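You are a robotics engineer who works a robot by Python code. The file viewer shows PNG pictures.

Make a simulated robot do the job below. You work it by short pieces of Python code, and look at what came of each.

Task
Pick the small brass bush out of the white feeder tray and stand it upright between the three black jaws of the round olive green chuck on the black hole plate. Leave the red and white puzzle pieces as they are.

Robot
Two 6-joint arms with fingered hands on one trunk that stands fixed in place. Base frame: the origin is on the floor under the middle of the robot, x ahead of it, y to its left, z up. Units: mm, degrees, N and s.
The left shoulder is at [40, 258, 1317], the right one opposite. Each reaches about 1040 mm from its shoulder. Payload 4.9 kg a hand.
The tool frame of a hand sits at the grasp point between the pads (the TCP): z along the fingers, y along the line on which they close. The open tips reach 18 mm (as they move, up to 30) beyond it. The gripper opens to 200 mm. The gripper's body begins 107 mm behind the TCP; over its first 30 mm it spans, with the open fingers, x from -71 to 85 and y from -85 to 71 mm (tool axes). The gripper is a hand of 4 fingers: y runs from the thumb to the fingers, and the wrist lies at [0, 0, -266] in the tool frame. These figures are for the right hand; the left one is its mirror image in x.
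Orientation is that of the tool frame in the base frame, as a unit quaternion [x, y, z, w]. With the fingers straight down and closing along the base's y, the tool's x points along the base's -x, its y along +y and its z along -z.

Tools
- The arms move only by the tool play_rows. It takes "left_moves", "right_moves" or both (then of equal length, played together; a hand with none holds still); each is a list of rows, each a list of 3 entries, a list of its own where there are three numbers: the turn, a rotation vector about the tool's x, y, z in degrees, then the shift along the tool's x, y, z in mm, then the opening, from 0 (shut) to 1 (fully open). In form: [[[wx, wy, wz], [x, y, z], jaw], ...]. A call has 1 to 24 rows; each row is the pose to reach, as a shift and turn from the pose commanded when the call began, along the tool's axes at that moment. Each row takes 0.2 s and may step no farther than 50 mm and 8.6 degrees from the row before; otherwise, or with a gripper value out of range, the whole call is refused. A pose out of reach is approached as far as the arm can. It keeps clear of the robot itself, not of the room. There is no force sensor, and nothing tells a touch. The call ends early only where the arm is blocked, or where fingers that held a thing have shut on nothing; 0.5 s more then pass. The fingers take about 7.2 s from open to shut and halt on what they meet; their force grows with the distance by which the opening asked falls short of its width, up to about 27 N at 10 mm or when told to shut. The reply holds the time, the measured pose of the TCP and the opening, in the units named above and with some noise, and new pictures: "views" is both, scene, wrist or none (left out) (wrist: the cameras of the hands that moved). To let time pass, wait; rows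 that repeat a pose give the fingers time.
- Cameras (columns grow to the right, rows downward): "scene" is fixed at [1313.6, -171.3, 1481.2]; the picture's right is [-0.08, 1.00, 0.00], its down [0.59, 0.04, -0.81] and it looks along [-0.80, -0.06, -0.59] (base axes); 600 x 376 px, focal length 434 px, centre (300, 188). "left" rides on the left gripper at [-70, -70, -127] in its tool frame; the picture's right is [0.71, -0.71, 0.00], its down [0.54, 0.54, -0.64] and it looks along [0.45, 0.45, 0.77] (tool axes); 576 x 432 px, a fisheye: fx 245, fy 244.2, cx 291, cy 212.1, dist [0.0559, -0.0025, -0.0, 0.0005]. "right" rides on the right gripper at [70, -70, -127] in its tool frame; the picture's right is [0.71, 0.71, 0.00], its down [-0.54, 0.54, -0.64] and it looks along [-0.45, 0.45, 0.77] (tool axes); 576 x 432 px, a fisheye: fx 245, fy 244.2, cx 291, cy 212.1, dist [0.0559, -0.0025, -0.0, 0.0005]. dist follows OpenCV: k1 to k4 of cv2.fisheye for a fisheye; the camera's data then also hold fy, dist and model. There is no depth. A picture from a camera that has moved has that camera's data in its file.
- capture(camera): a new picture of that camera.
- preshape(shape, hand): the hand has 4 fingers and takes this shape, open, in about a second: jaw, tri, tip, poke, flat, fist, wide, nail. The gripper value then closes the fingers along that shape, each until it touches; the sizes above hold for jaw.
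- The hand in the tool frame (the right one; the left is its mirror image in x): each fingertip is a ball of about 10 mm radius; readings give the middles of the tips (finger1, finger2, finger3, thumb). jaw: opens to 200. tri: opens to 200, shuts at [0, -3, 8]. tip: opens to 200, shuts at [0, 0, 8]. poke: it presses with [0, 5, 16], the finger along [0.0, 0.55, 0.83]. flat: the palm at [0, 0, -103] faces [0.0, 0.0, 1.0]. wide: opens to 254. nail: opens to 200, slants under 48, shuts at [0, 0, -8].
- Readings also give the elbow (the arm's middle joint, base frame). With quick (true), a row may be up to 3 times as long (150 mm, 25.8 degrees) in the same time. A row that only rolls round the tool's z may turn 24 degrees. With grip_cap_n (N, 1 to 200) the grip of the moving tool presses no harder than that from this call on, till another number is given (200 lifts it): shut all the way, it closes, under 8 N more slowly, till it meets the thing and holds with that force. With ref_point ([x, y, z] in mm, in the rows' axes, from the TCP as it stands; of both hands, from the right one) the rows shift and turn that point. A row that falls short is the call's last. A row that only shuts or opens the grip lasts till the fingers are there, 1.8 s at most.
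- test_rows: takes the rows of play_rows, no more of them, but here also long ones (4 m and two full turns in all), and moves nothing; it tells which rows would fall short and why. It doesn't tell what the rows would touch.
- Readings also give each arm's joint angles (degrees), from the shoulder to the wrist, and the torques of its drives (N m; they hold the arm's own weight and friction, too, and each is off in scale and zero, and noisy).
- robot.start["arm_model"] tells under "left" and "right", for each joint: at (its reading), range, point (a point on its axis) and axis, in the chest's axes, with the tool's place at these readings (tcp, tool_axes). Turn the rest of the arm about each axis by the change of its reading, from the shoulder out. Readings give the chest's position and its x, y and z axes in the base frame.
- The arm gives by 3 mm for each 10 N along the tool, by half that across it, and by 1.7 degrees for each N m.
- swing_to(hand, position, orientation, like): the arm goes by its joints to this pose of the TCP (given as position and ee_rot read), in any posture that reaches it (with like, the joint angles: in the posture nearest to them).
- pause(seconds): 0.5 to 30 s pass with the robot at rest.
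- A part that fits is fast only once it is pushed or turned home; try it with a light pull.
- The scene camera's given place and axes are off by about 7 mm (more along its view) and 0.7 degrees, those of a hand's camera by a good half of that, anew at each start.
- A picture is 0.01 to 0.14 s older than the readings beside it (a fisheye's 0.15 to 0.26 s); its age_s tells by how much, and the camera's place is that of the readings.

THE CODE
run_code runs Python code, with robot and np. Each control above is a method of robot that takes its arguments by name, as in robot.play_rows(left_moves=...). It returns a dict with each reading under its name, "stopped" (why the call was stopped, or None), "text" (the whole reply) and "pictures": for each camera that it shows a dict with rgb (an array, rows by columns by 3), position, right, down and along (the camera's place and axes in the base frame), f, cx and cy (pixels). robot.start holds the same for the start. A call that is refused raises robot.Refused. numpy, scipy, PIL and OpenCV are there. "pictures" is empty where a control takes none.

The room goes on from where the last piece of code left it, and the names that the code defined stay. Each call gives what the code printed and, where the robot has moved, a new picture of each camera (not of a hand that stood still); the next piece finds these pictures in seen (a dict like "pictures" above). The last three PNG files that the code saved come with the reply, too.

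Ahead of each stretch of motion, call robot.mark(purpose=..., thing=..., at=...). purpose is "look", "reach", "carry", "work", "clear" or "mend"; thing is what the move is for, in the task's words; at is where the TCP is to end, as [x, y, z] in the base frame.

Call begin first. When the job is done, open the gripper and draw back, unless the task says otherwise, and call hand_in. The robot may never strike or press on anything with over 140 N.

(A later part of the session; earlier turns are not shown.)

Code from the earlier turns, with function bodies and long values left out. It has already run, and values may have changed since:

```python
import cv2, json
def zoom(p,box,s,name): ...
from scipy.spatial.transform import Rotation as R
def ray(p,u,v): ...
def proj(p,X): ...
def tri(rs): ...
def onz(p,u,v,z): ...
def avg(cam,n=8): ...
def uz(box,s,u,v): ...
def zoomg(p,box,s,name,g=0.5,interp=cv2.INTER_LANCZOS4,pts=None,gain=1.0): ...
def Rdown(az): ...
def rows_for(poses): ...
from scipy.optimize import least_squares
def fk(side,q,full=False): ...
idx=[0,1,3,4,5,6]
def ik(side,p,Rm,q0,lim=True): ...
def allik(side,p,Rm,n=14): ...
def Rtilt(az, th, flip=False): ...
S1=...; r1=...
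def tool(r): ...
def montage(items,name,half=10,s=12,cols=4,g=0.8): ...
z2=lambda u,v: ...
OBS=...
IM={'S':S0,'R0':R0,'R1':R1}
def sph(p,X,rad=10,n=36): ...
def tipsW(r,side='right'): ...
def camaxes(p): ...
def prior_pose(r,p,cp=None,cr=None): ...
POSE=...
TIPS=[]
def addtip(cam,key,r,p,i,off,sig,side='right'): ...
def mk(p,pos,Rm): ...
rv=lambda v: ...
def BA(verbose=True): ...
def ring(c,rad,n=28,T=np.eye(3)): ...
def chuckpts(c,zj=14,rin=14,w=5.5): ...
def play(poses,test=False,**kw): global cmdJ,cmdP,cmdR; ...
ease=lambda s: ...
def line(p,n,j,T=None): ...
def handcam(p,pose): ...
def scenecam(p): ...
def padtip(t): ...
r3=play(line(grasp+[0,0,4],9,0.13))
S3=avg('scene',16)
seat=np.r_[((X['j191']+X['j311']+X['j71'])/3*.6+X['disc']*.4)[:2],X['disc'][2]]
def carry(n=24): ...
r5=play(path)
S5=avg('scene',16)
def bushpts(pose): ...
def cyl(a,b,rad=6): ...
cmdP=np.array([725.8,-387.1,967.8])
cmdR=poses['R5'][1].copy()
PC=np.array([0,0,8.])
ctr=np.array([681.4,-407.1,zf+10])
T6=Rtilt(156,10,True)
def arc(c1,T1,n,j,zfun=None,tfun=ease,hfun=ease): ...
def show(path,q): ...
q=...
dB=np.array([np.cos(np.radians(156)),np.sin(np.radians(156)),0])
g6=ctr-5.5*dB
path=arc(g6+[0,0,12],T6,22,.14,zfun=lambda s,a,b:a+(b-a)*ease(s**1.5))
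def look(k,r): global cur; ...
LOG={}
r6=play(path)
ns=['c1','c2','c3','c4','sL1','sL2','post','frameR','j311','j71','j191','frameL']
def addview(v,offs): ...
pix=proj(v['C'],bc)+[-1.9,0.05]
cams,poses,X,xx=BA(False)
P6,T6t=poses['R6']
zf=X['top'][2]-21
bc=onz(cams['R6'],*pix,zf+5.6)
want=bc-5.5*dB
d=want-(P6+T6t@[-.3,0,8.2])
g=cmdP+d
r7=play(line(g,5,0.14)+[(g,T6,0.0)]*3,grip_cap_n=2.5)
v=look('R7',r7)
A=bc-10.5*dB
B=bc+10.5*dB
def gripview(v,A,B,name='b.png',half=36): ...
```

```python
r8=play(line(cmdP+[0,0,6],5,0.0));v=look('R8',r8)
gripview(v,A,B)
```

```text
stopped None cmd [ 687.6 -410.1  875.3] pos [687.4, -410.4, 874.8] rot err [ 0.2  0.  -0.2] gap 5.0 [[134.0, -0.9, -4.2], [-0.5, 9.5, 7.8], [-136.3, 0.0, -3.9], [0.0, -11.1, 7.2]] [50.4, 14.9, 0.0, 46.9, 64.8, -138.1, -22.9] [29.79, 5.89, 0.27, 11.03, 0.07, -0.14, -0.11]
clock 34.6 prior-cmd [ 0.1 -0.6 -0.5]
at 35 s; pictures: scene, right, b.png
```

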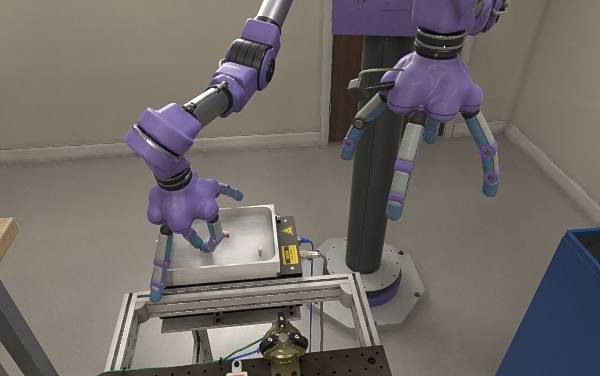

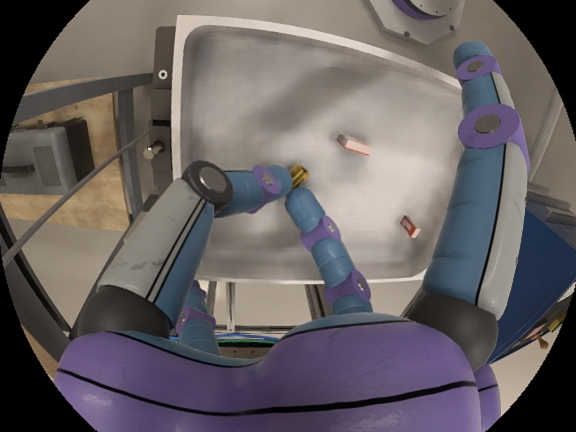

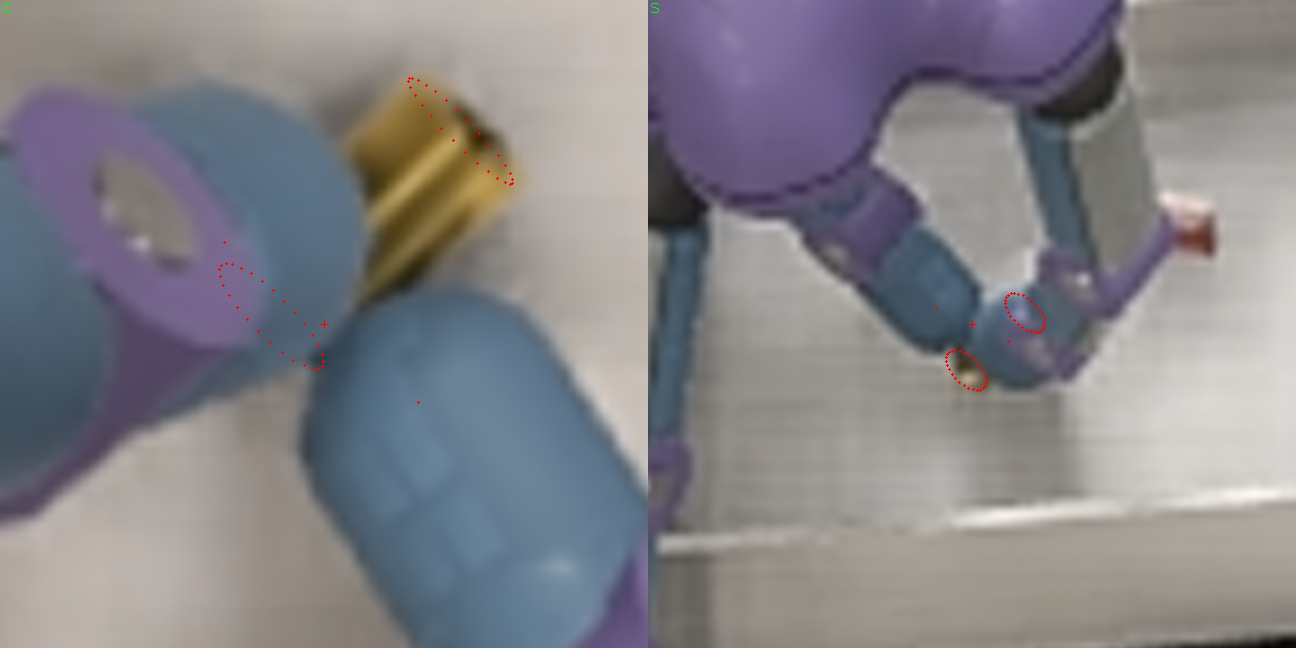

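```python
def wait(s):
    r=robot.pause(seconds=s)
    print(r['clock'],'pos',r['right_position'],'gap',r['right_finger_gap'],r['right_fingertips'],r['right_joint torques']);return r
r9=wait(1.0);v=look('R9',r9)
montage([(k,LOG[k]['C'],(293,187),np.vstack([proj(LOG[k]['C'],cyl(A,B,5.6)),sph(LOG[k]['C'],LOG[k]['tw'][1]),sph(LOG[k]['C'],LOG[k]['tw'][3])])) for k in ['R7','R8','R9']],'a.png',half=32,s=8,cols=3,g=.9)
montage([(k,LOG[k]['S'],(205,245)) for k in ['R6','R7','R8','R9']],'b.png',half=16,s=12,cols=4,g=.9)
```

```text
35.6 pos [687.3, -410.6, 874.8] gap 5.7 [[134.0, -0.9, -4.2], [-0.5, 9.5, 7.8], [-136.3, 0.0, -3.9], [0.4, -9.3, 6.8]] [29.41, 5.31, 0.39, 11.07, 0.12, -0.14, -0.13]
clock 35.6 prior-cmd [ 0.1 -0.8 -0.6]
at 36 s; pictures: scene, a.png, b.png
```

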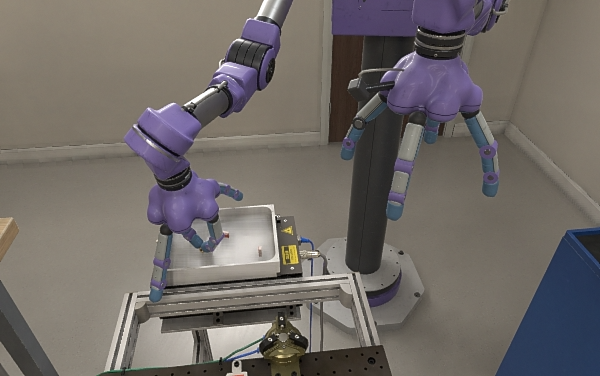

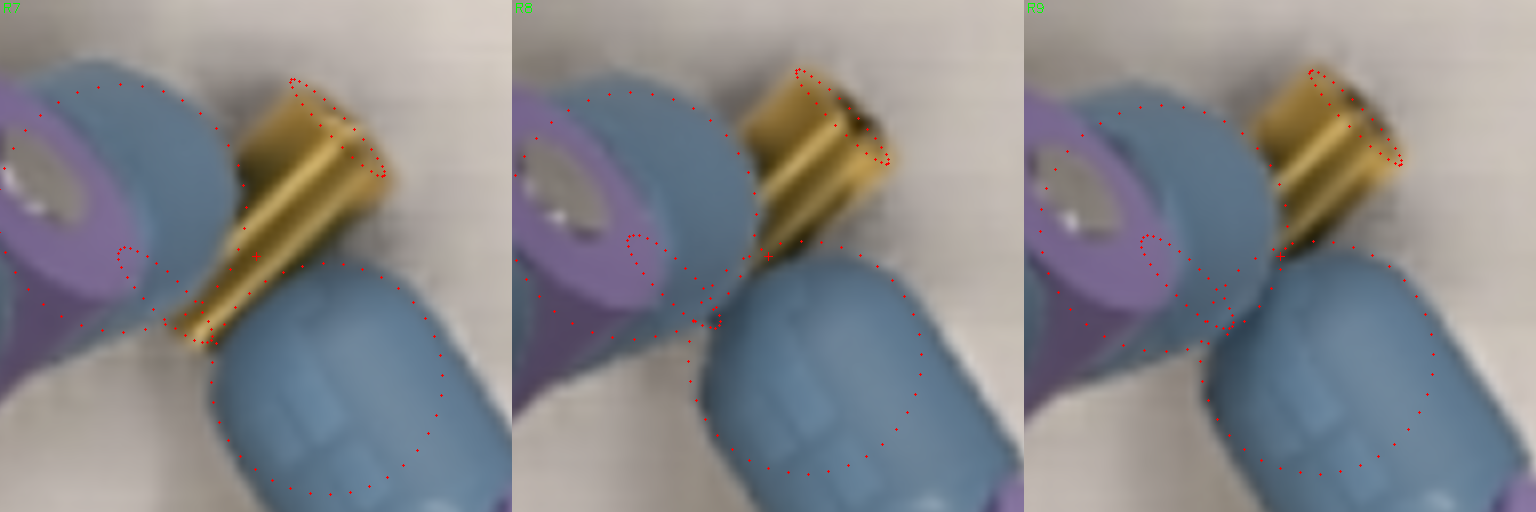

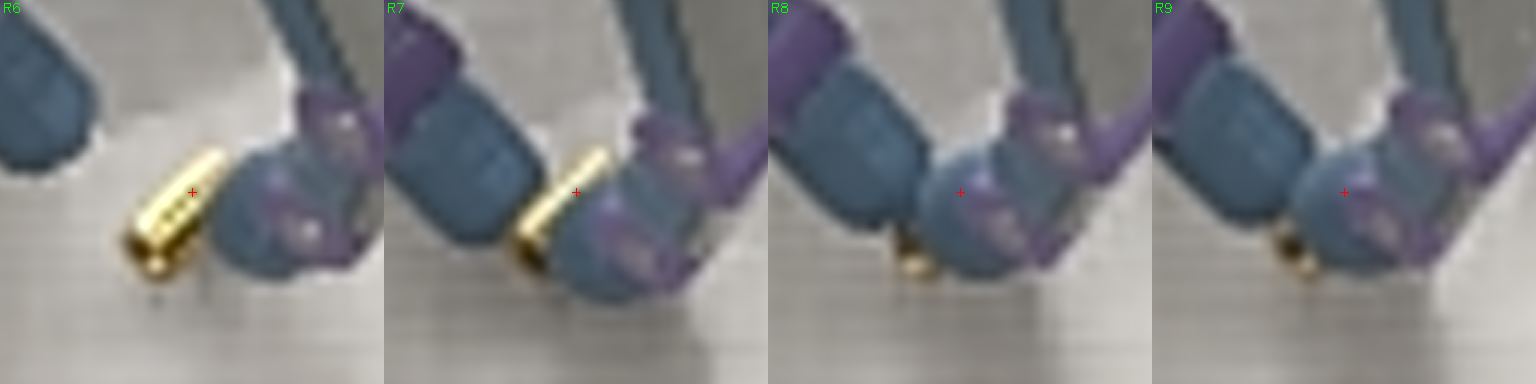

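```python
g=LOG['R7']['cmd'][0]+5.5*dB+[0,0,-2.8]
ps=[(cmdP.copy(),T6,.09)]+line(g,7,.09)
r10=play(ps);v=look('R10',r10)
gripview(v,A,B)
ns=['c1','c3','sL1','post']
montage([(n,v['C'],proj(v['C'],X[n])) for n in ns]+[(n,LOG['R7']['C'],proj(LOG['R7']['C'],X[n])) for n in ns]+[(n,LOG['R8']['C'],proj(LOG['R8']['C'],X[n])) for n in ns],'a.png')
```

```text
stopped None cmd [ 682.6 -407.9  866.5] pos [684.6, -408.7, 870.4] rot err [ 0.  -0.3 -0.1] gap 17.5 [[144.9, 0.0, -13.0], [0.2, 18.0, 8.2], [-143.4, 0.3, -11.2], [-0.4, -18.5, 8.0]] [49.3, 14.9, 0.0, 48.4, 65.1, -138.1, -22.7] [24.45, 4.73, 0.22, 8.64, -0.01, -0.24, -0.1]
clock 38.1 prior-cmd [ 1.5 -0.8  2.5]
at 38 s; pictures: scene, right, b.png, a.png
```

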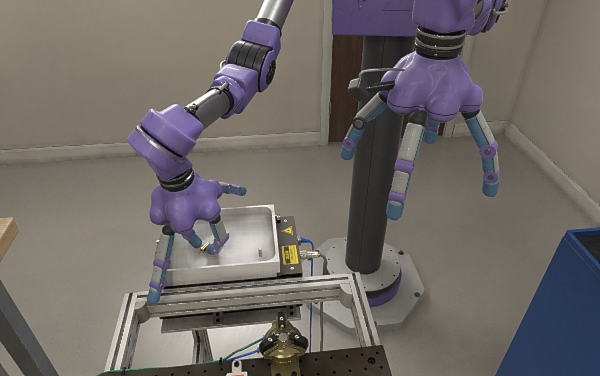

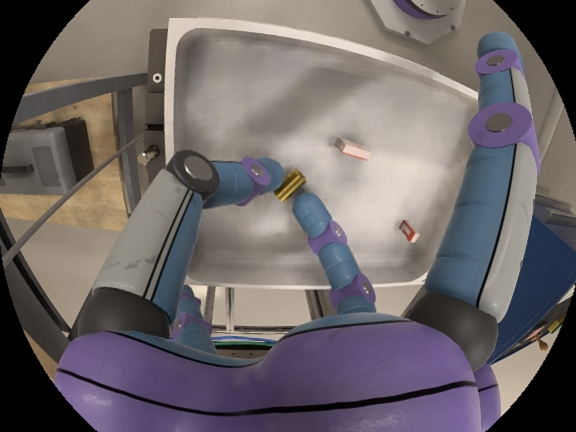

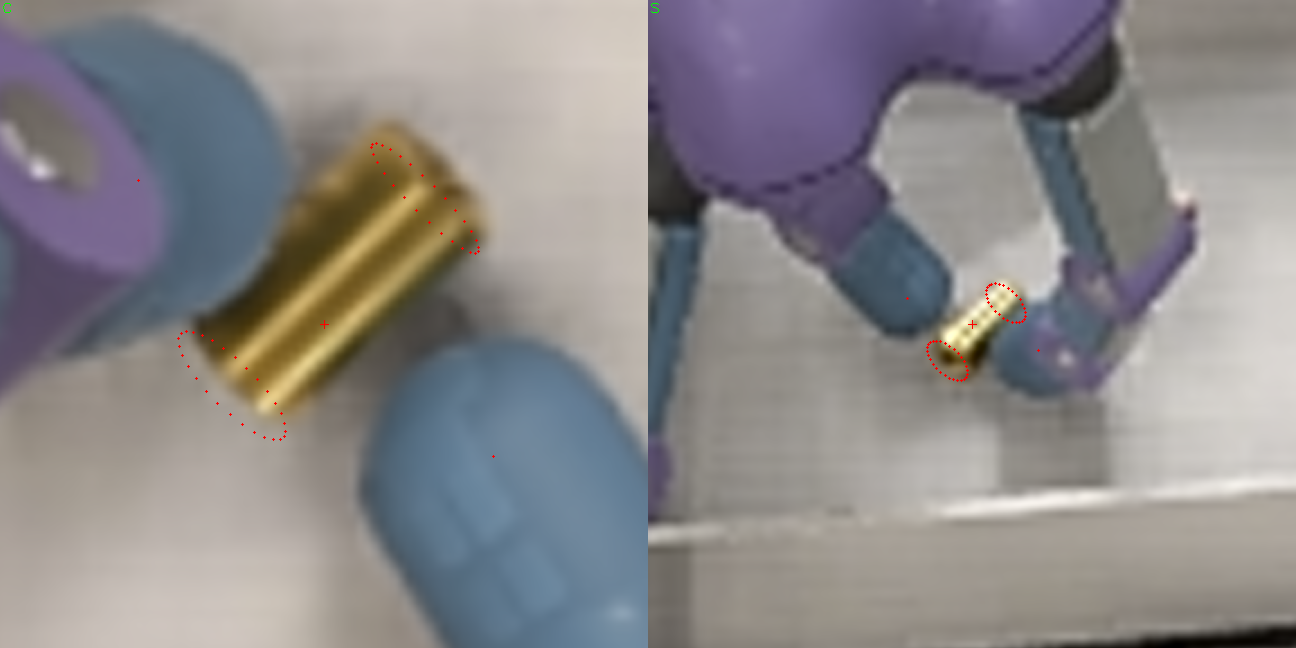

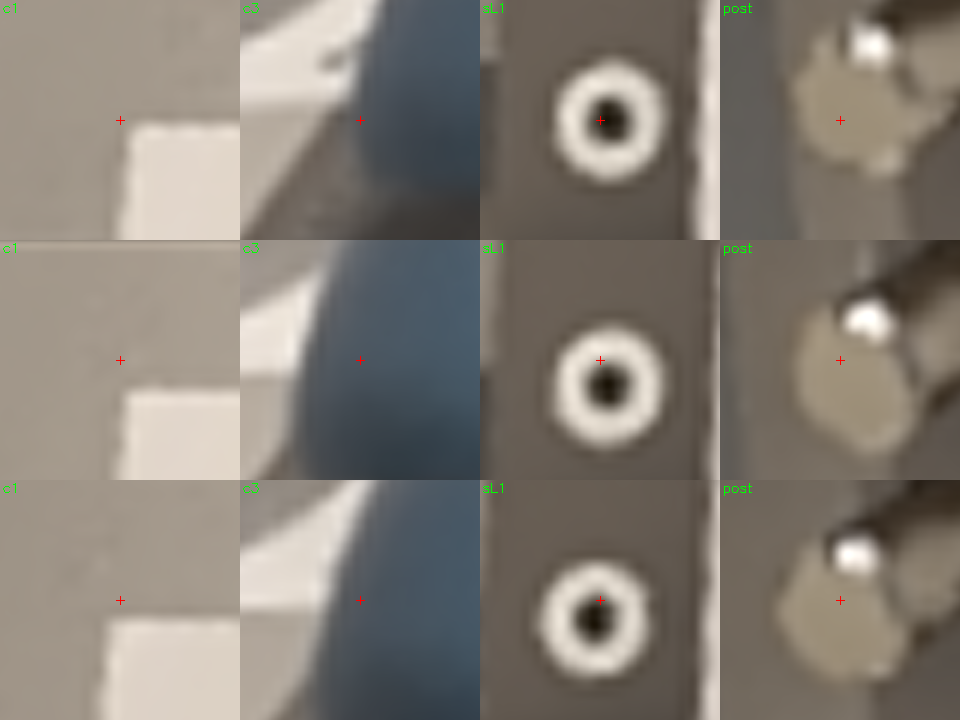

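```python
PN=np.array([0,0,-8.])
for az in [-15,-20,-25,-30]:
  for th in [80,85,90]:
    T=Rtilt(az,th,True);p=np.r_[seat[:2],910]-T@PN
    for q in allik('right',p,T,10):
        if q[5]<0: print(az,th,q,'wrist',p-266*T[:,2],'elbow',fk('right',q,True)[2][3])
for yaz in [101,281]:
    print(yaz,allik('right',[673,-398,855],Rdown(yaz),12),allik('right',[673,-398,930],Rdown(yaz),12))
it=[]
for k,Sx,rr in [('1',S1,r1),('3',S3,r3),('5',S5,r5),('6',LOG['R6']['S'],r6)]:
    Sc=scenecam(Sx);Pt,Tt=tool(rr);w=Pt-266*Tt[:,2]
    it.append((k,Sc,proj(Sc,w),np.vstack([sph(Sc,w,60),sph(Sc,w,80),proj(Sc,[Pt-d*Tt[:,2] for d in range(100,270,20)])])))
montage(it,'a.png',half=90,s=3,cols=2)
```

```text
-15 80 [ 31.1  -9.1   0.   54.1 -75.  -24.2 172. ] wrist [ 650.3 -157.6  954.8] elbow [ 258.5 -199.  1018.5]
-15 85 [  31.5   -8.9    0.    50.1  -98.5  -24.1 -164.6] wrist [ 647.5 -156.8  932.5] elbow [ 260.8 -200.3 1019.9]
-15 90 [  32.7   -8.6    0.    44.9 -118.4  -28.1 -142.5] wrist [ 646.5 -156.6  910. ] elbow [ 267.2 -202.2 1024.4]
-20 85 [  33.8  -10.5    0.    46.1  -98.3  -31.9 -160.8] wrist [ 654.2 -135.4  932.5] elbow [ 271.5 -190.1 1030.4]
-20 90 [  35.4  -10.1    0.    40.2 -113.5  -35.9 -143.1] wrist [ 653.3 -135.1  910. ] elbow [ 279.4 -192.3 1036.4]
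-25 80 [  36.1  -12.1    0.    45.3  -83.7  -38.6 -170.9] wrist [ 665.5 -115.9  954.8] elbow [ 281.4 -179.7 1041.4]
-25 85 [  37.   -11.9    0.    40.5  -97.7  -40.  -156.2] wrist [ 662.8 -114.7  932.5] elbow [ 286.  -181.3 1045.1]
-25 90 [  39.2  -11.5    0.    33.4 -109.9  -44.4 -141. ] wrist [ 661.9 -114.3  910. ] elbow [ 296.7 -183.9 1054.3]
-30 80 [  40.   -13.3    0.    38.5  -85.3  -46.4 -163.3] wrist [675.7 -96.3 954.8] elbow [ 298.5 -172.5 1059.7]
-30 85 [  41.6  -13.     0.    32.3  -96.8  -48.7 -150.2] wrist [673.2 -94.8 932.5] elbow [ 306.2 -174.3 1067. ]
-30 90 [  46.   -12.5    0.    21.3 -106.8  -54.6 -135. ] wrist [672.3 -94.3 910. ] elbow [ 324.8 -177.2 1087.4]
101 [array([  36.9,   14.6,    0. ,   67.6,   61. , -132.9,  -57.8]), array([ 36.9,  14.6,   0. ,  67.6, 143.1, 132.9,  24.3])] [array([  40.4,   15.6,    0. ,   72.8,   75.2, -150.6,  -43.7]), array([ 40.4,  15.6,   0. ,  72.8, 130.6, 150.6,  11.7])]
281 [array([  36.9,   14.6,    0. ,   67.6,   61. , -132.9,  122.2])] [array([  40.4,   15.5,    0. ,   72.8,  130.6,  150.6, -168.3]), array([  40.4,   15.5,    0. ,   72.8,   75.2, -150.6,  136.4])]
at 38 s; pictures: a.png
```

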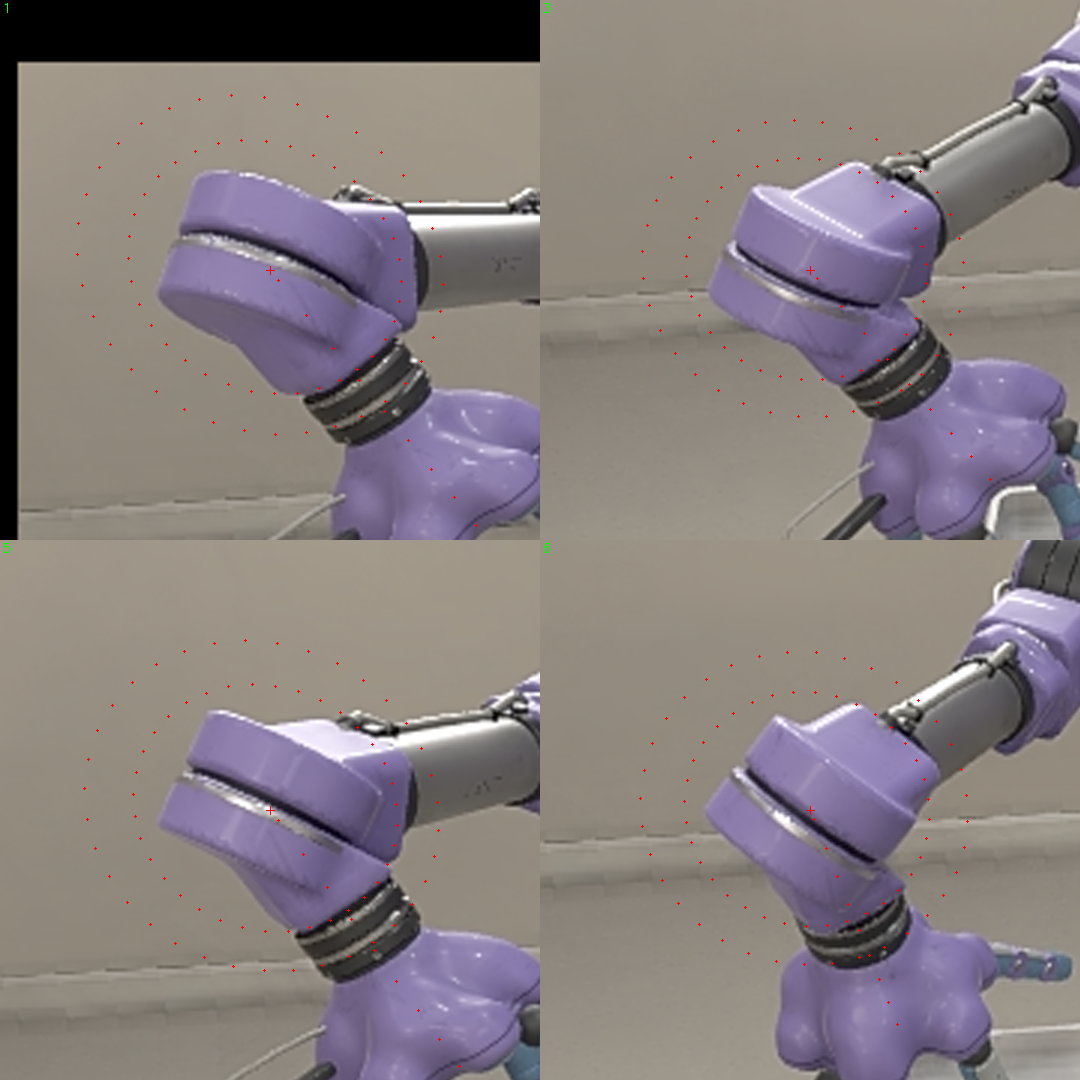

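```python
g=cmdP+1.2*dB+[0,0,4.7]
cT=np.array([679.0,-397.5,(g+T6@PC)[2]])
T11=Rtilt(199,10,True)
robot.mark(purpose='mend',thing='small brass bush',at=(cT-T11@PC).tolist())
ps=line(g,3,.09)+[(g,T6,0.0)]
c0=g+T6@PC
for i in range(1,13):
    h=ease(i/12);T=Rtilt(156+43*h,10,True);ps.append((c0+(cT-c0)*h-T@PC,T,0.0))
print(play(ps,test=True))
r11=play(ps,grip_cap_n=1.5);v=look('R11',r11)
dN=np.array([np.cos(np.radians(191)),np.sin(np.radians(191)),0]);bcT=np.r_[cT[:2],857.6]
gripview(v,bcT-10.5*dN,bcT+10.5*dN)
```

```text
every row is in reach
right fingertips at the last pose, as now bent (base frame): [[547.0, -443.0, 909.0], [673.0, -381.0, 863.0], [816.0, -351.0, 857.0], [685.0, -415.0, 863.0]]
stopped None cmd [ 680.3 -397.   871.2] pos [681.4, -397.9, 871.3] rot err [ 0.1  0.2 -0.2] gap 5.6 [[140.4, -0.6, -8.4], [0.0, 12.5, 7.9], [-136.5, 0.4, -4.7], [-0.4, -12.1, 7.5]] [47.4, 11.2, 0.0, 52.6, 58.2, -141.4, -61.9] [29.11, 4.46, 0.08, 10.94, -0.14, -0.19, -0.09]
clock 42.3 prior-cmd [ 0.7 -0.6  0.4]
at 42 s; pictures: scene, right, b.png
```

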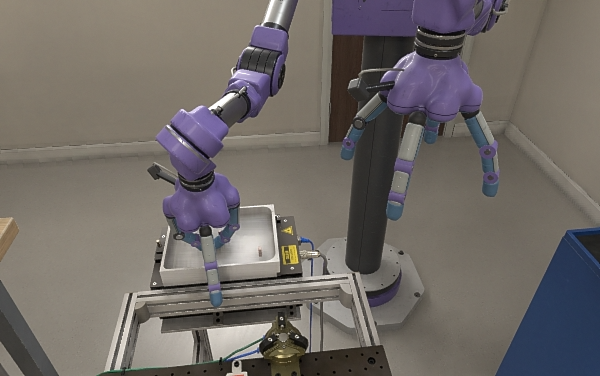

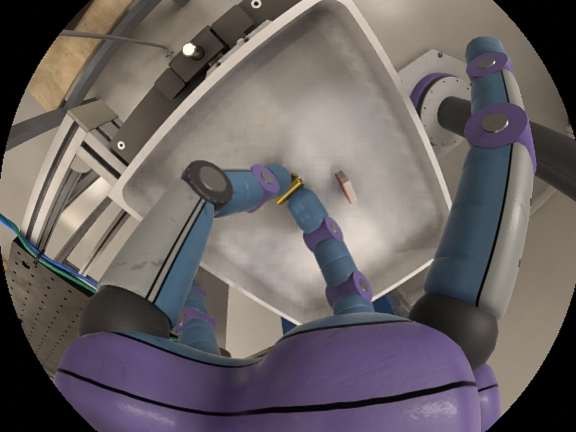

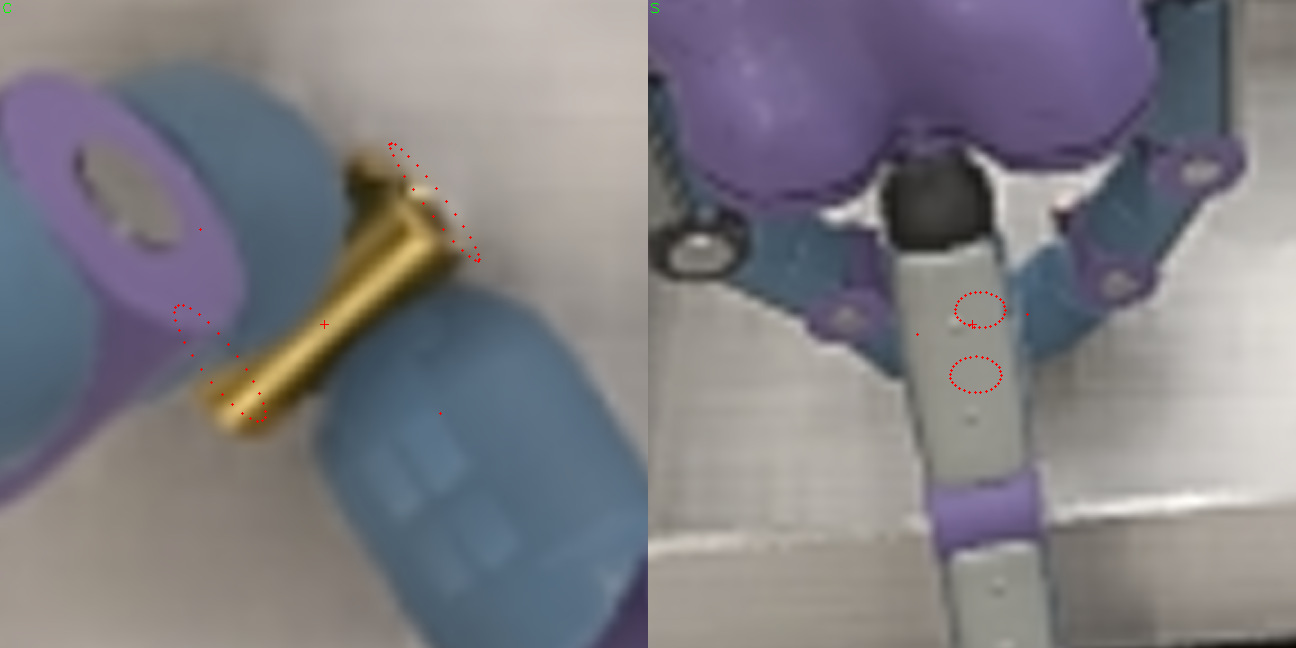

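```python
T12=Rdown(105)
p12=np.array([675,-399,925.])
robot.mark(purpose='mend',thing='small brass bush',at=p12.tolist())
ps=[(cmdP.copy(),cmdR.copy(),.10)]+line(p12,8,.25,T12)
print(play(ps,test=True))
r12=play(ps,grip_cap_n=5)
r12=robot.preshape(shape='nail',hand='right');print(r12['right_fingertips'],r12['right_finger_gap']);v=look('R12',r12)
ns=['c1','c2','c3','c4','sL1','sL2','post','frameR','j311','j71','j191','frameL']
montage([(n,v['C'],proj(v['C'],X[n])) for n in ns],'a.png')
montage([(n,v[n],proj(v[n],bcT),proj(v[n],cyl(bcT-10.5*dN,bcT+10.5*dN,5.6))) for n in 'CS'],'b.png',half=20,s=16,cols=2,g=.9)
```

```text
every row is in reach
right fingertips at the last pose, as now bent (base frame): [[540.0, -435.0, 934.0], [672.0, -387.0, 917.0], [807.0, -364.0, 930.0], [678.0, -411.0, 917.0]]
stopped None cmd [ 675. -399.  925.] pos [674.8, -399.2, 925.5] rot err [ 0.  -0.2 -0.3] gap 50.2 [[145.5, -0.4, -13.4], [0.7, 35.1, 7.9], [-142.9, -0.6, -9.6], [0.2, -35.6, 7.8]] [40.3, 15.6, 0.0, 72.2, 73.7, -148.8, -49.0] [27.15, 6.05, 0.06, 11.07, 0.16, 0.05, -0.07]
[[145.5, -0.4, -13.4], [-0.6, 108.4, 8.5], [-141.8, -0.9, -9.7], [-0.4, -109.4, 8.8]] 187.7
clock 45.9 prior-cmd [-0.1 -0.3 -0.4]
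at 46 s; pictures: scene, right, a.png, b.png
```

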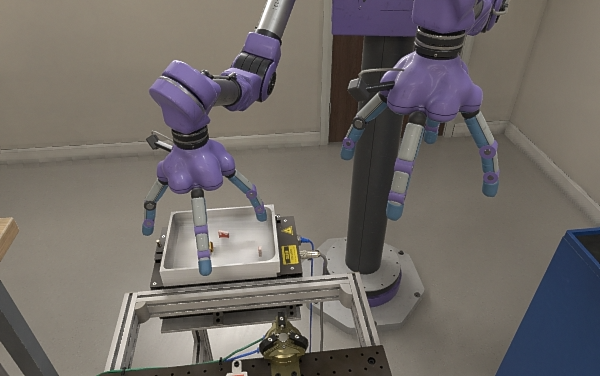

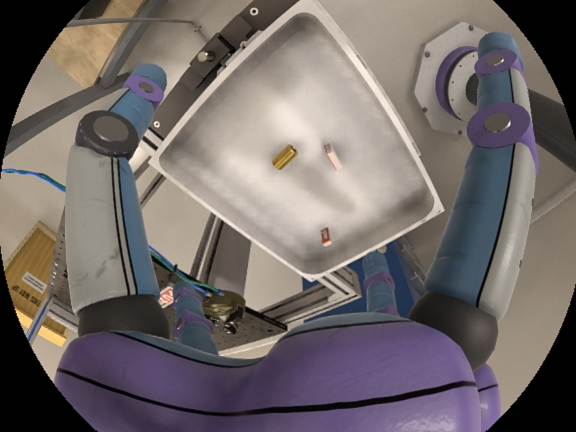

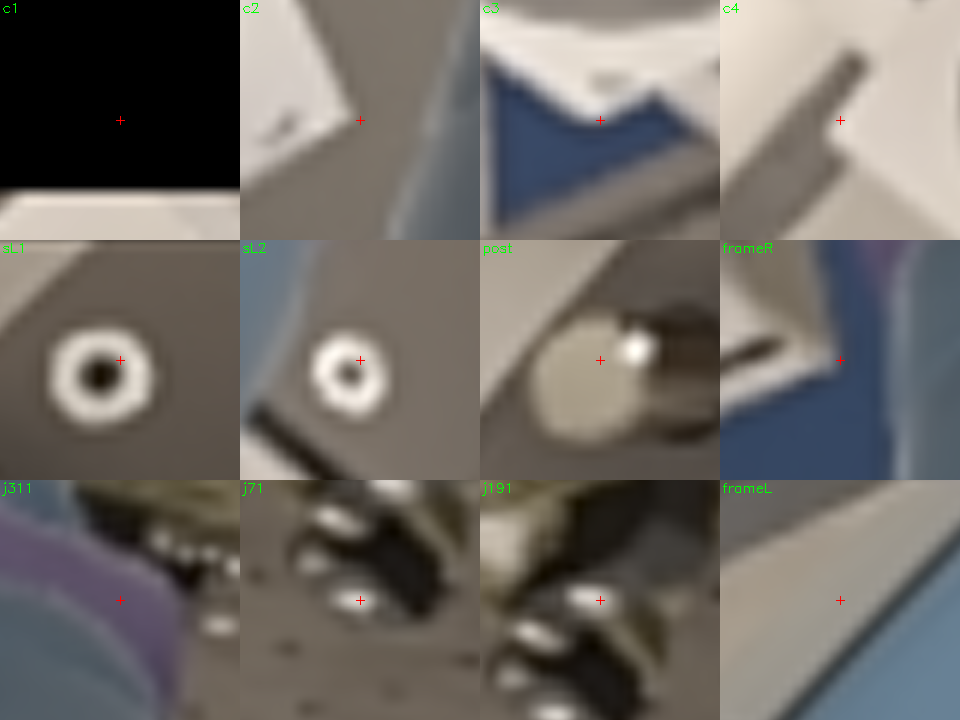

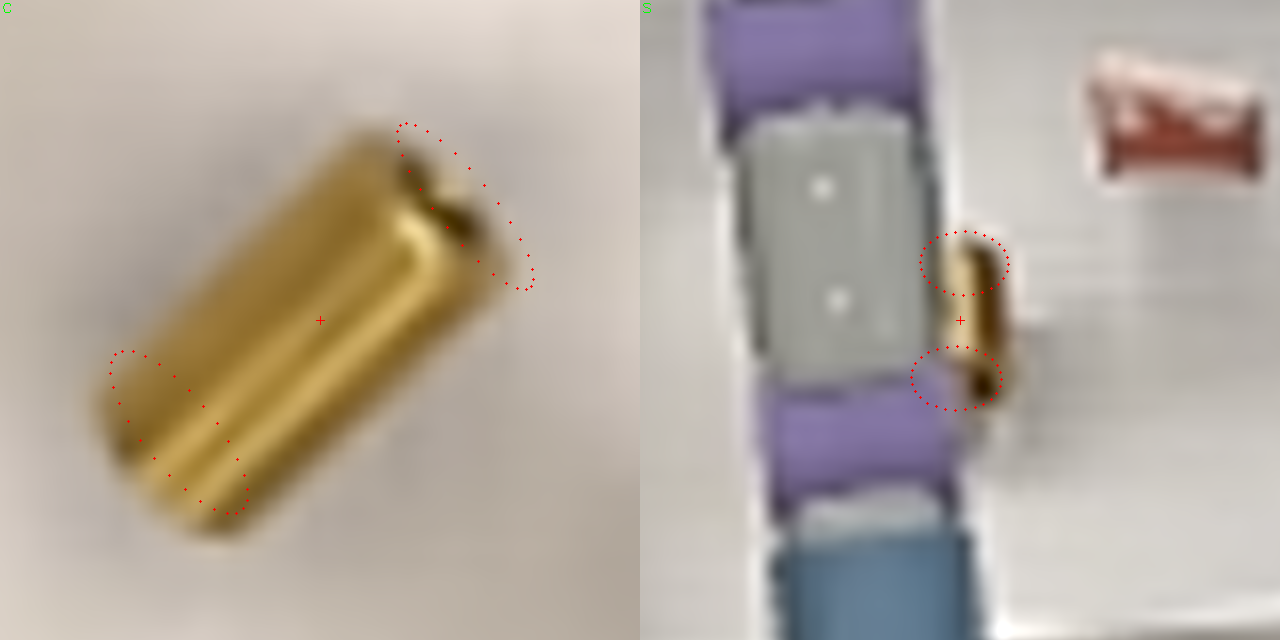

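```python
addview(v,{'c2':(-.5,0),'c3':(-.7,.6),'c4':(-1,1.2),'sL1':(-1.6,1.25),'sL2':(-.9,1.1),'post':(-1,1.5),'frameR':(-.2,.8),'j71':(-.3,0),'j191':(-.6,-.3)})
def tilepix(cam,c,pts,half,s): return proj(cam,c)+(np.array(pts,float)-half*s)/s
sil=tilepix(v['C'],bcT,[(93,405),(125,468),(205,538),(250,520),(380,395),(505,278),(480,215),(420,160),(370,128),(340,140),(230,252),(120,365)],20,16)
cams,poses,X,xx=BA(False);print('true-cmd',poses['R12'][0]-cmdP,X['top'])
def hulld(cam,P3,pix):
    h=cv2.convexHull(proj(cam,P3).astype(np.float32)*50)[:,0].astype(float)
    q=proj(cam,P3);ii=cv2.convexHull((q*50).astype(np.float32),returnPoints=False)[:,0];h=q[ii]
    e=np.roll(h,-1,0)-h;n=np.c_[e[:,1],-e[:,0]];n/=np.linalg.norm(n,axis=1)[:,None]
    n*=np.sign(((h-h.mean(0))*n).sum(1))[:,None]
    return ((pix[:,None]-h[None])*n[None]).sum(-1).max(1)
dirz=lambda a:np.array([np.cos(np.radians(a)),np.sin(np.radians(a)),0])
def fitlying(cam,sil,x0):
    def f(x):
        c=np.array([x[0],x[1],857.6]);return np.r_[hulld(cam,cyl(c-x[3]/2*dirz(x[2]),c+x[3]/2*dirz(x[2]),x[4]),sil),(x[3]-21)*.3,(x[4]-5.6)*.6]
    s=least_squares(f,list(x0)+[21,5.6],diff_step=1e-6);print('fit',s.x,np.abs(s.fun).max());return s.x
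fx=fitlying(cams['R12'],sil,[680,-396,193])
bc=np.array([fx[0],fx[1],857.6]);dN=dirz(fx[2])
T13=Rdown(fx[2]-90);g13=bc+6.5*dN;g13[2]=854
robot.mark(purpose='mend',thing='small brass bush',at=g13.tolist())
ps=[(cmdP.copy(),cmdR.copy(),.74),(cmdP.copy(),cmdR.copy(),.48)]+line(g13+[0,0,28],13,.11,T13)
r13=play(ps,grip_cap_n=200);v=look('R13',r13)
zoomg(v['C'],(170,120,400,320),5,'a.png',.9,pts=np.vstack([cyl(bc-10.5*dN,bc+10.5*dN,5.6),v['tw'][1],v['tw'][3]]))
zoomg(v['S'],(160,205,255,265),11,'b.png',.9,pts=np.vstack([v['tw'][1],v['tw'][3]]))
```

```text
true-cmd [-1.1 -0.5 -0.4] [ 694.4 -408.9  873.1]
fit [ 679.6 -397.6  197.2   21.2    5.7] 0.3035372635951171
stopped None cmd [ 673.3 -399.5  882. ] pos [673.0, -398.3, 881.4] rot err [ 0.1  0.2 -0. ] gap 22.0 [[145.5, -0.4, -13.4], [-0.6, 20.4, -7.9], [-145.5, 0.3, -13.4], [-0.1, -21.0, -7.5]] [38.1, 15.1, 0.0, 69.5, 65.6, -138.9, -59.6] [26.91, 5.34, 0.01, 11.15, -0.02, 0.08, -0.1]
clock 52.8 prior-cmd [-0.   0.7 -0.1]
at 53 s; pictures: scene, right, a.png, b.png
```

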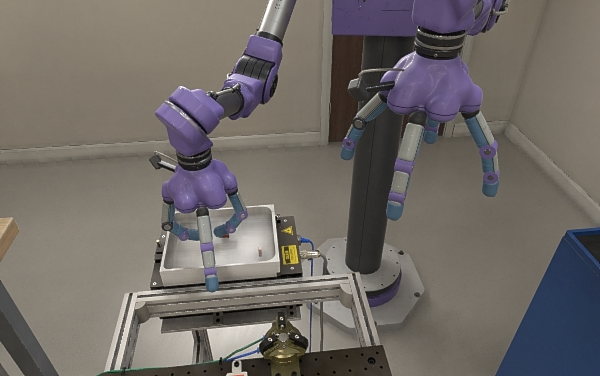

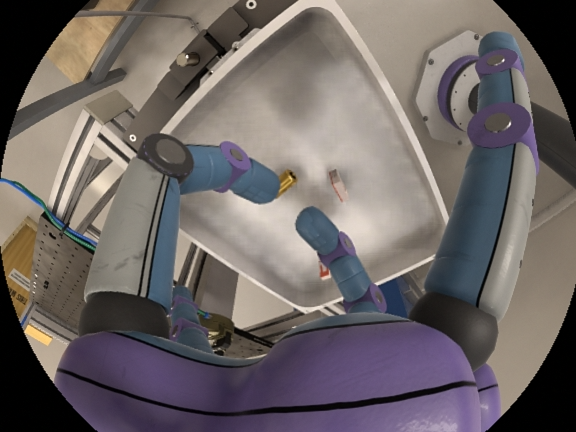

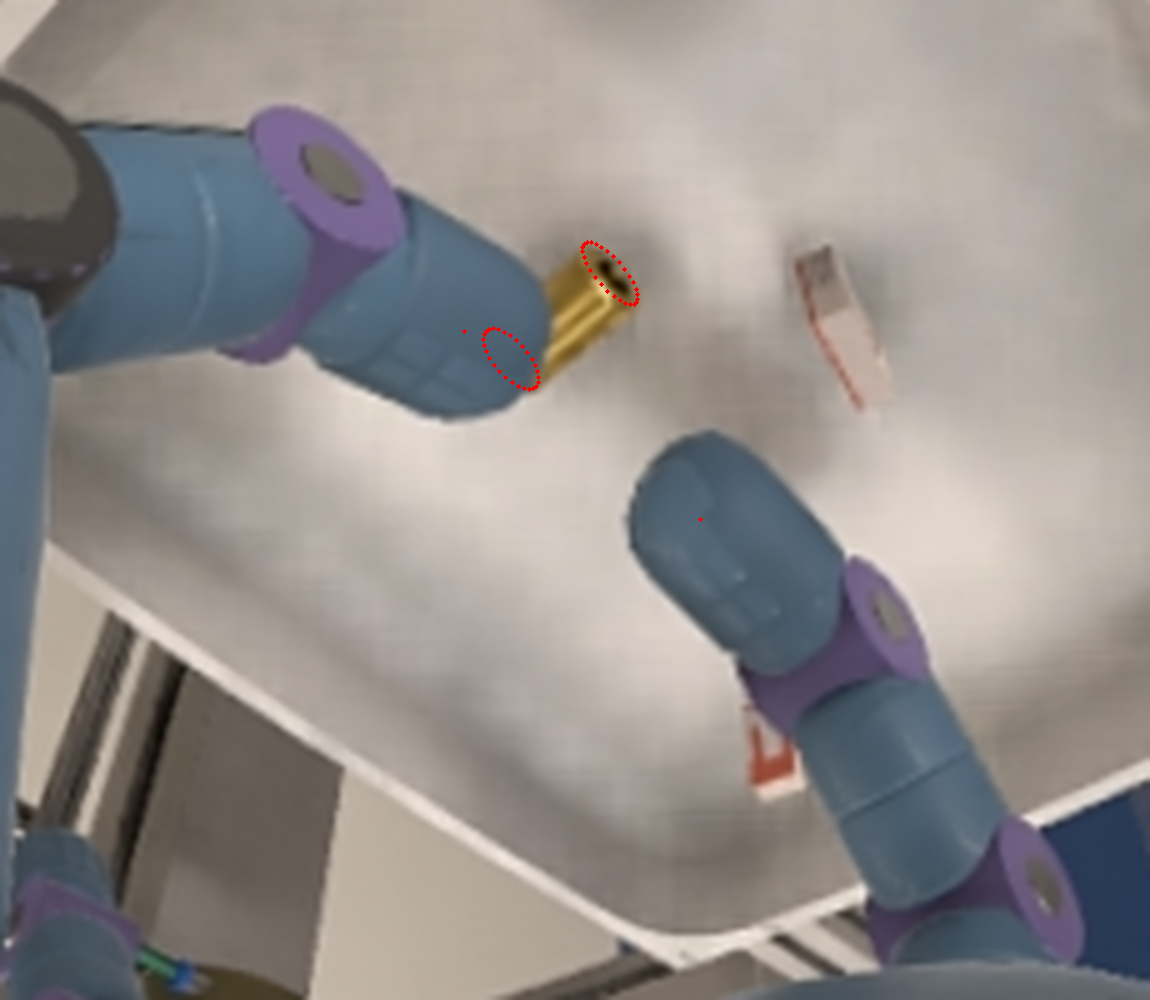

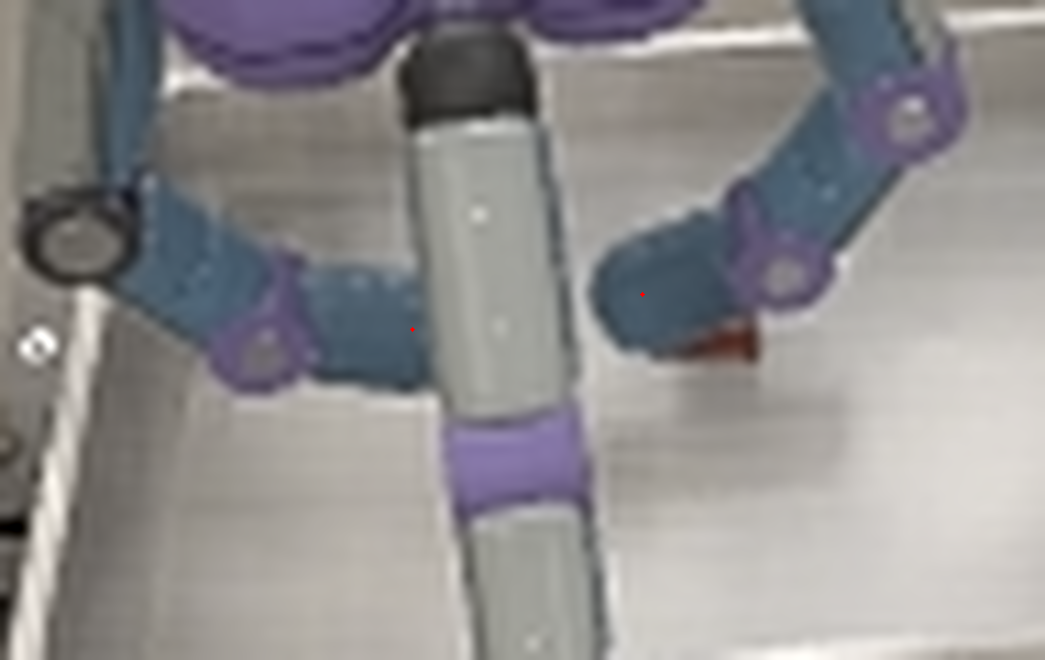

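```python
C=v['C'];Pq,Tq=v['pose']
def ontoolx(C,Pq,Tq,u,vv,x):
    o,d=ray(C,u,vv);o=Tq.T@(o-Pq);d=Tq.T@d;return o+d*(x-o[0])/d[0]
bz=(170,120)
print('thumb distal joint',ontoolx(C,Pq,Tq,*uz(bz,5,333,171),12),'f2',ontoolx(C,Pq,Tq,*uz(bz,5,890,613),12),'f2 knuckle',ontoolx(C,Pq,Tq,*uz(bz,5,1044,885),13),'thumb knuckle',ontoolx(C,Pq,Tq,167,151,14),'f1 knuckle',ontoolx(C,Pq,Tq@np.array([[0,1,0],[1,0,0],[0,0,1.]]),498,122,-13))
for q in [(797,262),(830,246)]: Y=onz(C,*uz(bz,5,*q),852);print('piece',Y,Tq.T@(Y-Pq))
print(Tq.T@(np.array([644,-365.5,852])-Pq))
ns=['c3','sL1','sL2','post']
montage([(n,v['C'],proj(v['C'],X[n])) for n in ns],'a.png')
montage([(n,v[n],proj(v[n],bc),proj(v[n],cyl(bc-10.6*dN,bc+10.6*dN,5.7))) for n in 'C'],'b.png',half=20,s=16,cols=1,g=.9)
```

```text
thumb distal joint [ 12.  -47.2 -19.6] f2 [ 12.   42.8 -18.8] f2 knuckle [ 13.   66.4 -51.4] thumb knuckle [ 14.  -72.3 -53.6] f1 knuckle [-13.  100.  -68.3]
piece [ 645.6 -386.6  852. ] [22.8 19.9 29.9]
piece [ 640.1 -386.9  852. ] [28.1 21.2 29.9]
[18.  40.5 30. ]
at 53 s; pictures: a.png, b.png
```

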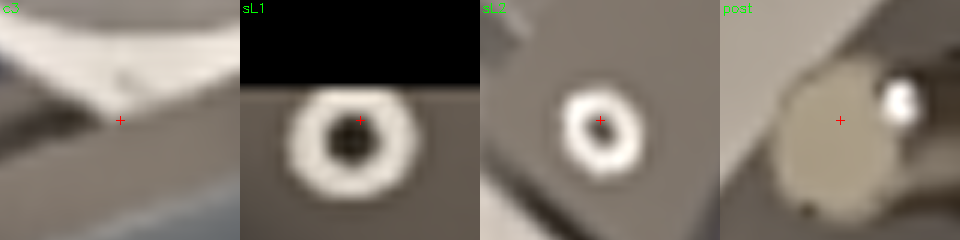

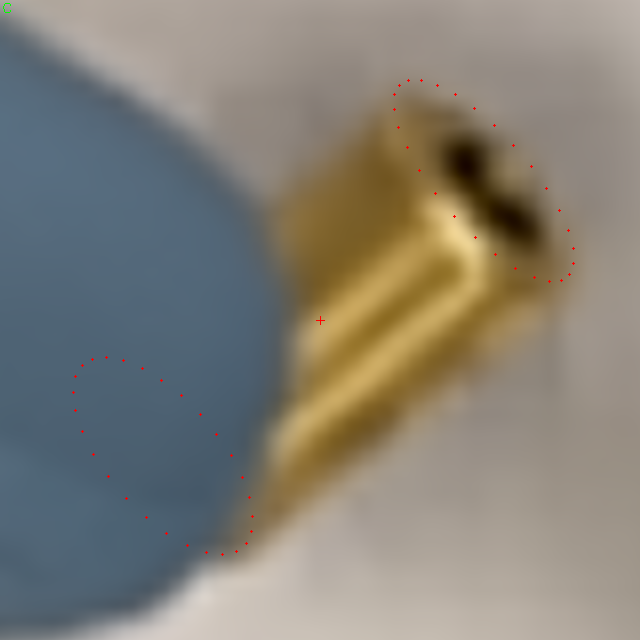

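```python
Bend=onz(C,*tilepix(C,bc,[(483,192)],20,16)[0],857.6)
bt=Tq.T@(Bend-Pq);print('B end in tool',bt)
g=cmdP+cmdR@np.array([bt[0]-4.0+.3,bt[1],0]);g[2]=853.8
r14=play(line(g,7,.11)+[(g,T13,0.0)]*2,grip_cap_n=5);v=look('R14',r14)
gripview(v,bc-10.6*dN,bc+10.6*dN)
```

```text
B end in tool [ 3.7 -0.3 24.3]
stopped None cmd [ 673.4 -399.8  853.8] pos [674.0, -400.5, 853.8] rot err [ 0.1  0.2 -0. ] gap 7.4 [[129.2, -0.4, -1.4], [0.0, 13.2, -6.9], [-129.2, -0.7, -1.4], [0.1, -12.0, -8.3]] [37.3, 14.7, 0.0, 66.8, 60.7, -132.5, -64.4] [26.26, 5.78, 0.4, 11.07, 0.2, 0.03, -0.12]
clock 56.0 prior-cmd [ 1.  -0.4 -0.5]
at 56 s; pictures: scene, right, b.png
```

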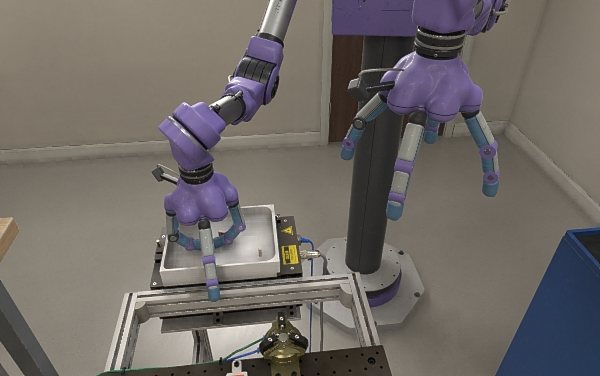

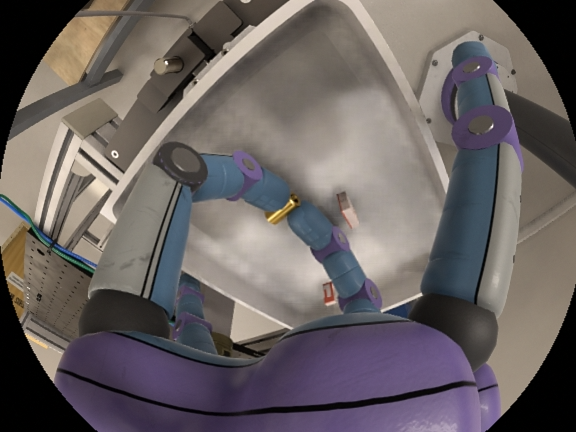

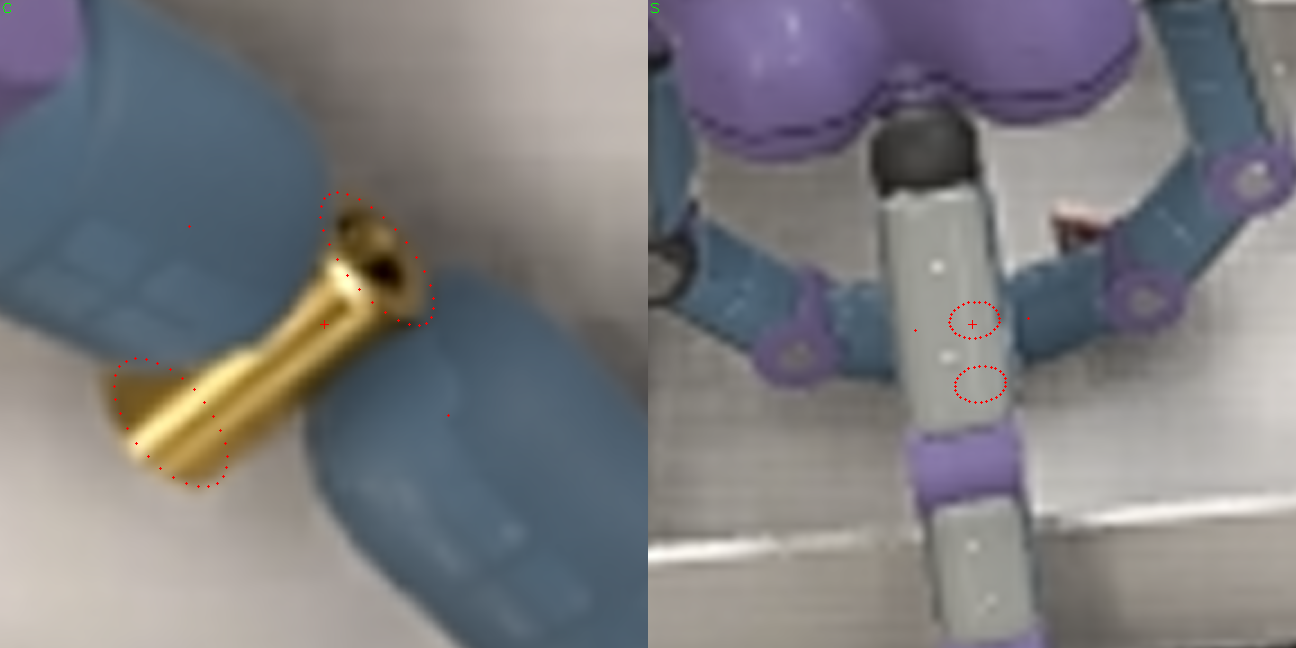

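```python
r15=play(line(cmdP+[0,0,8],3,0.0));v=look('R15',r15)
r16=wait(2.0);v=look('R16',r16)
montage([(k,LOG[k]['C'],(285,208),proj(LOG[k]['C'],cyl(bc-10.6*dN,bc+10.6*dN,5.6))) for k in ['R14','R15','R16']],'a.png',half=32,s=8,cols=3,g=.9)
```

```text
stopped None cmd [ 673.4 -399.8  861.8] pos [673.9, -399.6, 861.5] rot err [ 0.1  0.2 -0. ] gap 6.7 [[122.0, -0.3, 3.6], [0.0, 13.2, -6.9], [-122.5, -0.1, 2.6], [0.6, -11.7, -8.3]] [37.5, 14.8, 0.0, 67.7, 62.1, -134.3, -63.0] [27.23, 5.63, -0.03, 10.99, 0.11, -0.08, -0.04]
clock 57.0 prior-cmd [ 0.6  0.3 -0.7]
59.0 pos [673.7, -399.6, 861.3] gap 6.7 [[122.0, -0.3, 3.6], [0.0, 13.2, -6.9], [-122.5, -0.1, 2.6], [0.6, -11.7, -8.3]] [26.97, 6.19, 0.12, 11.67, 0.07, -0.04, -0.12]
clock 59.0 prior-cmd [ 0.6  0.3 -0.8]
at 59 s; pictures: scene, right, a.png
```

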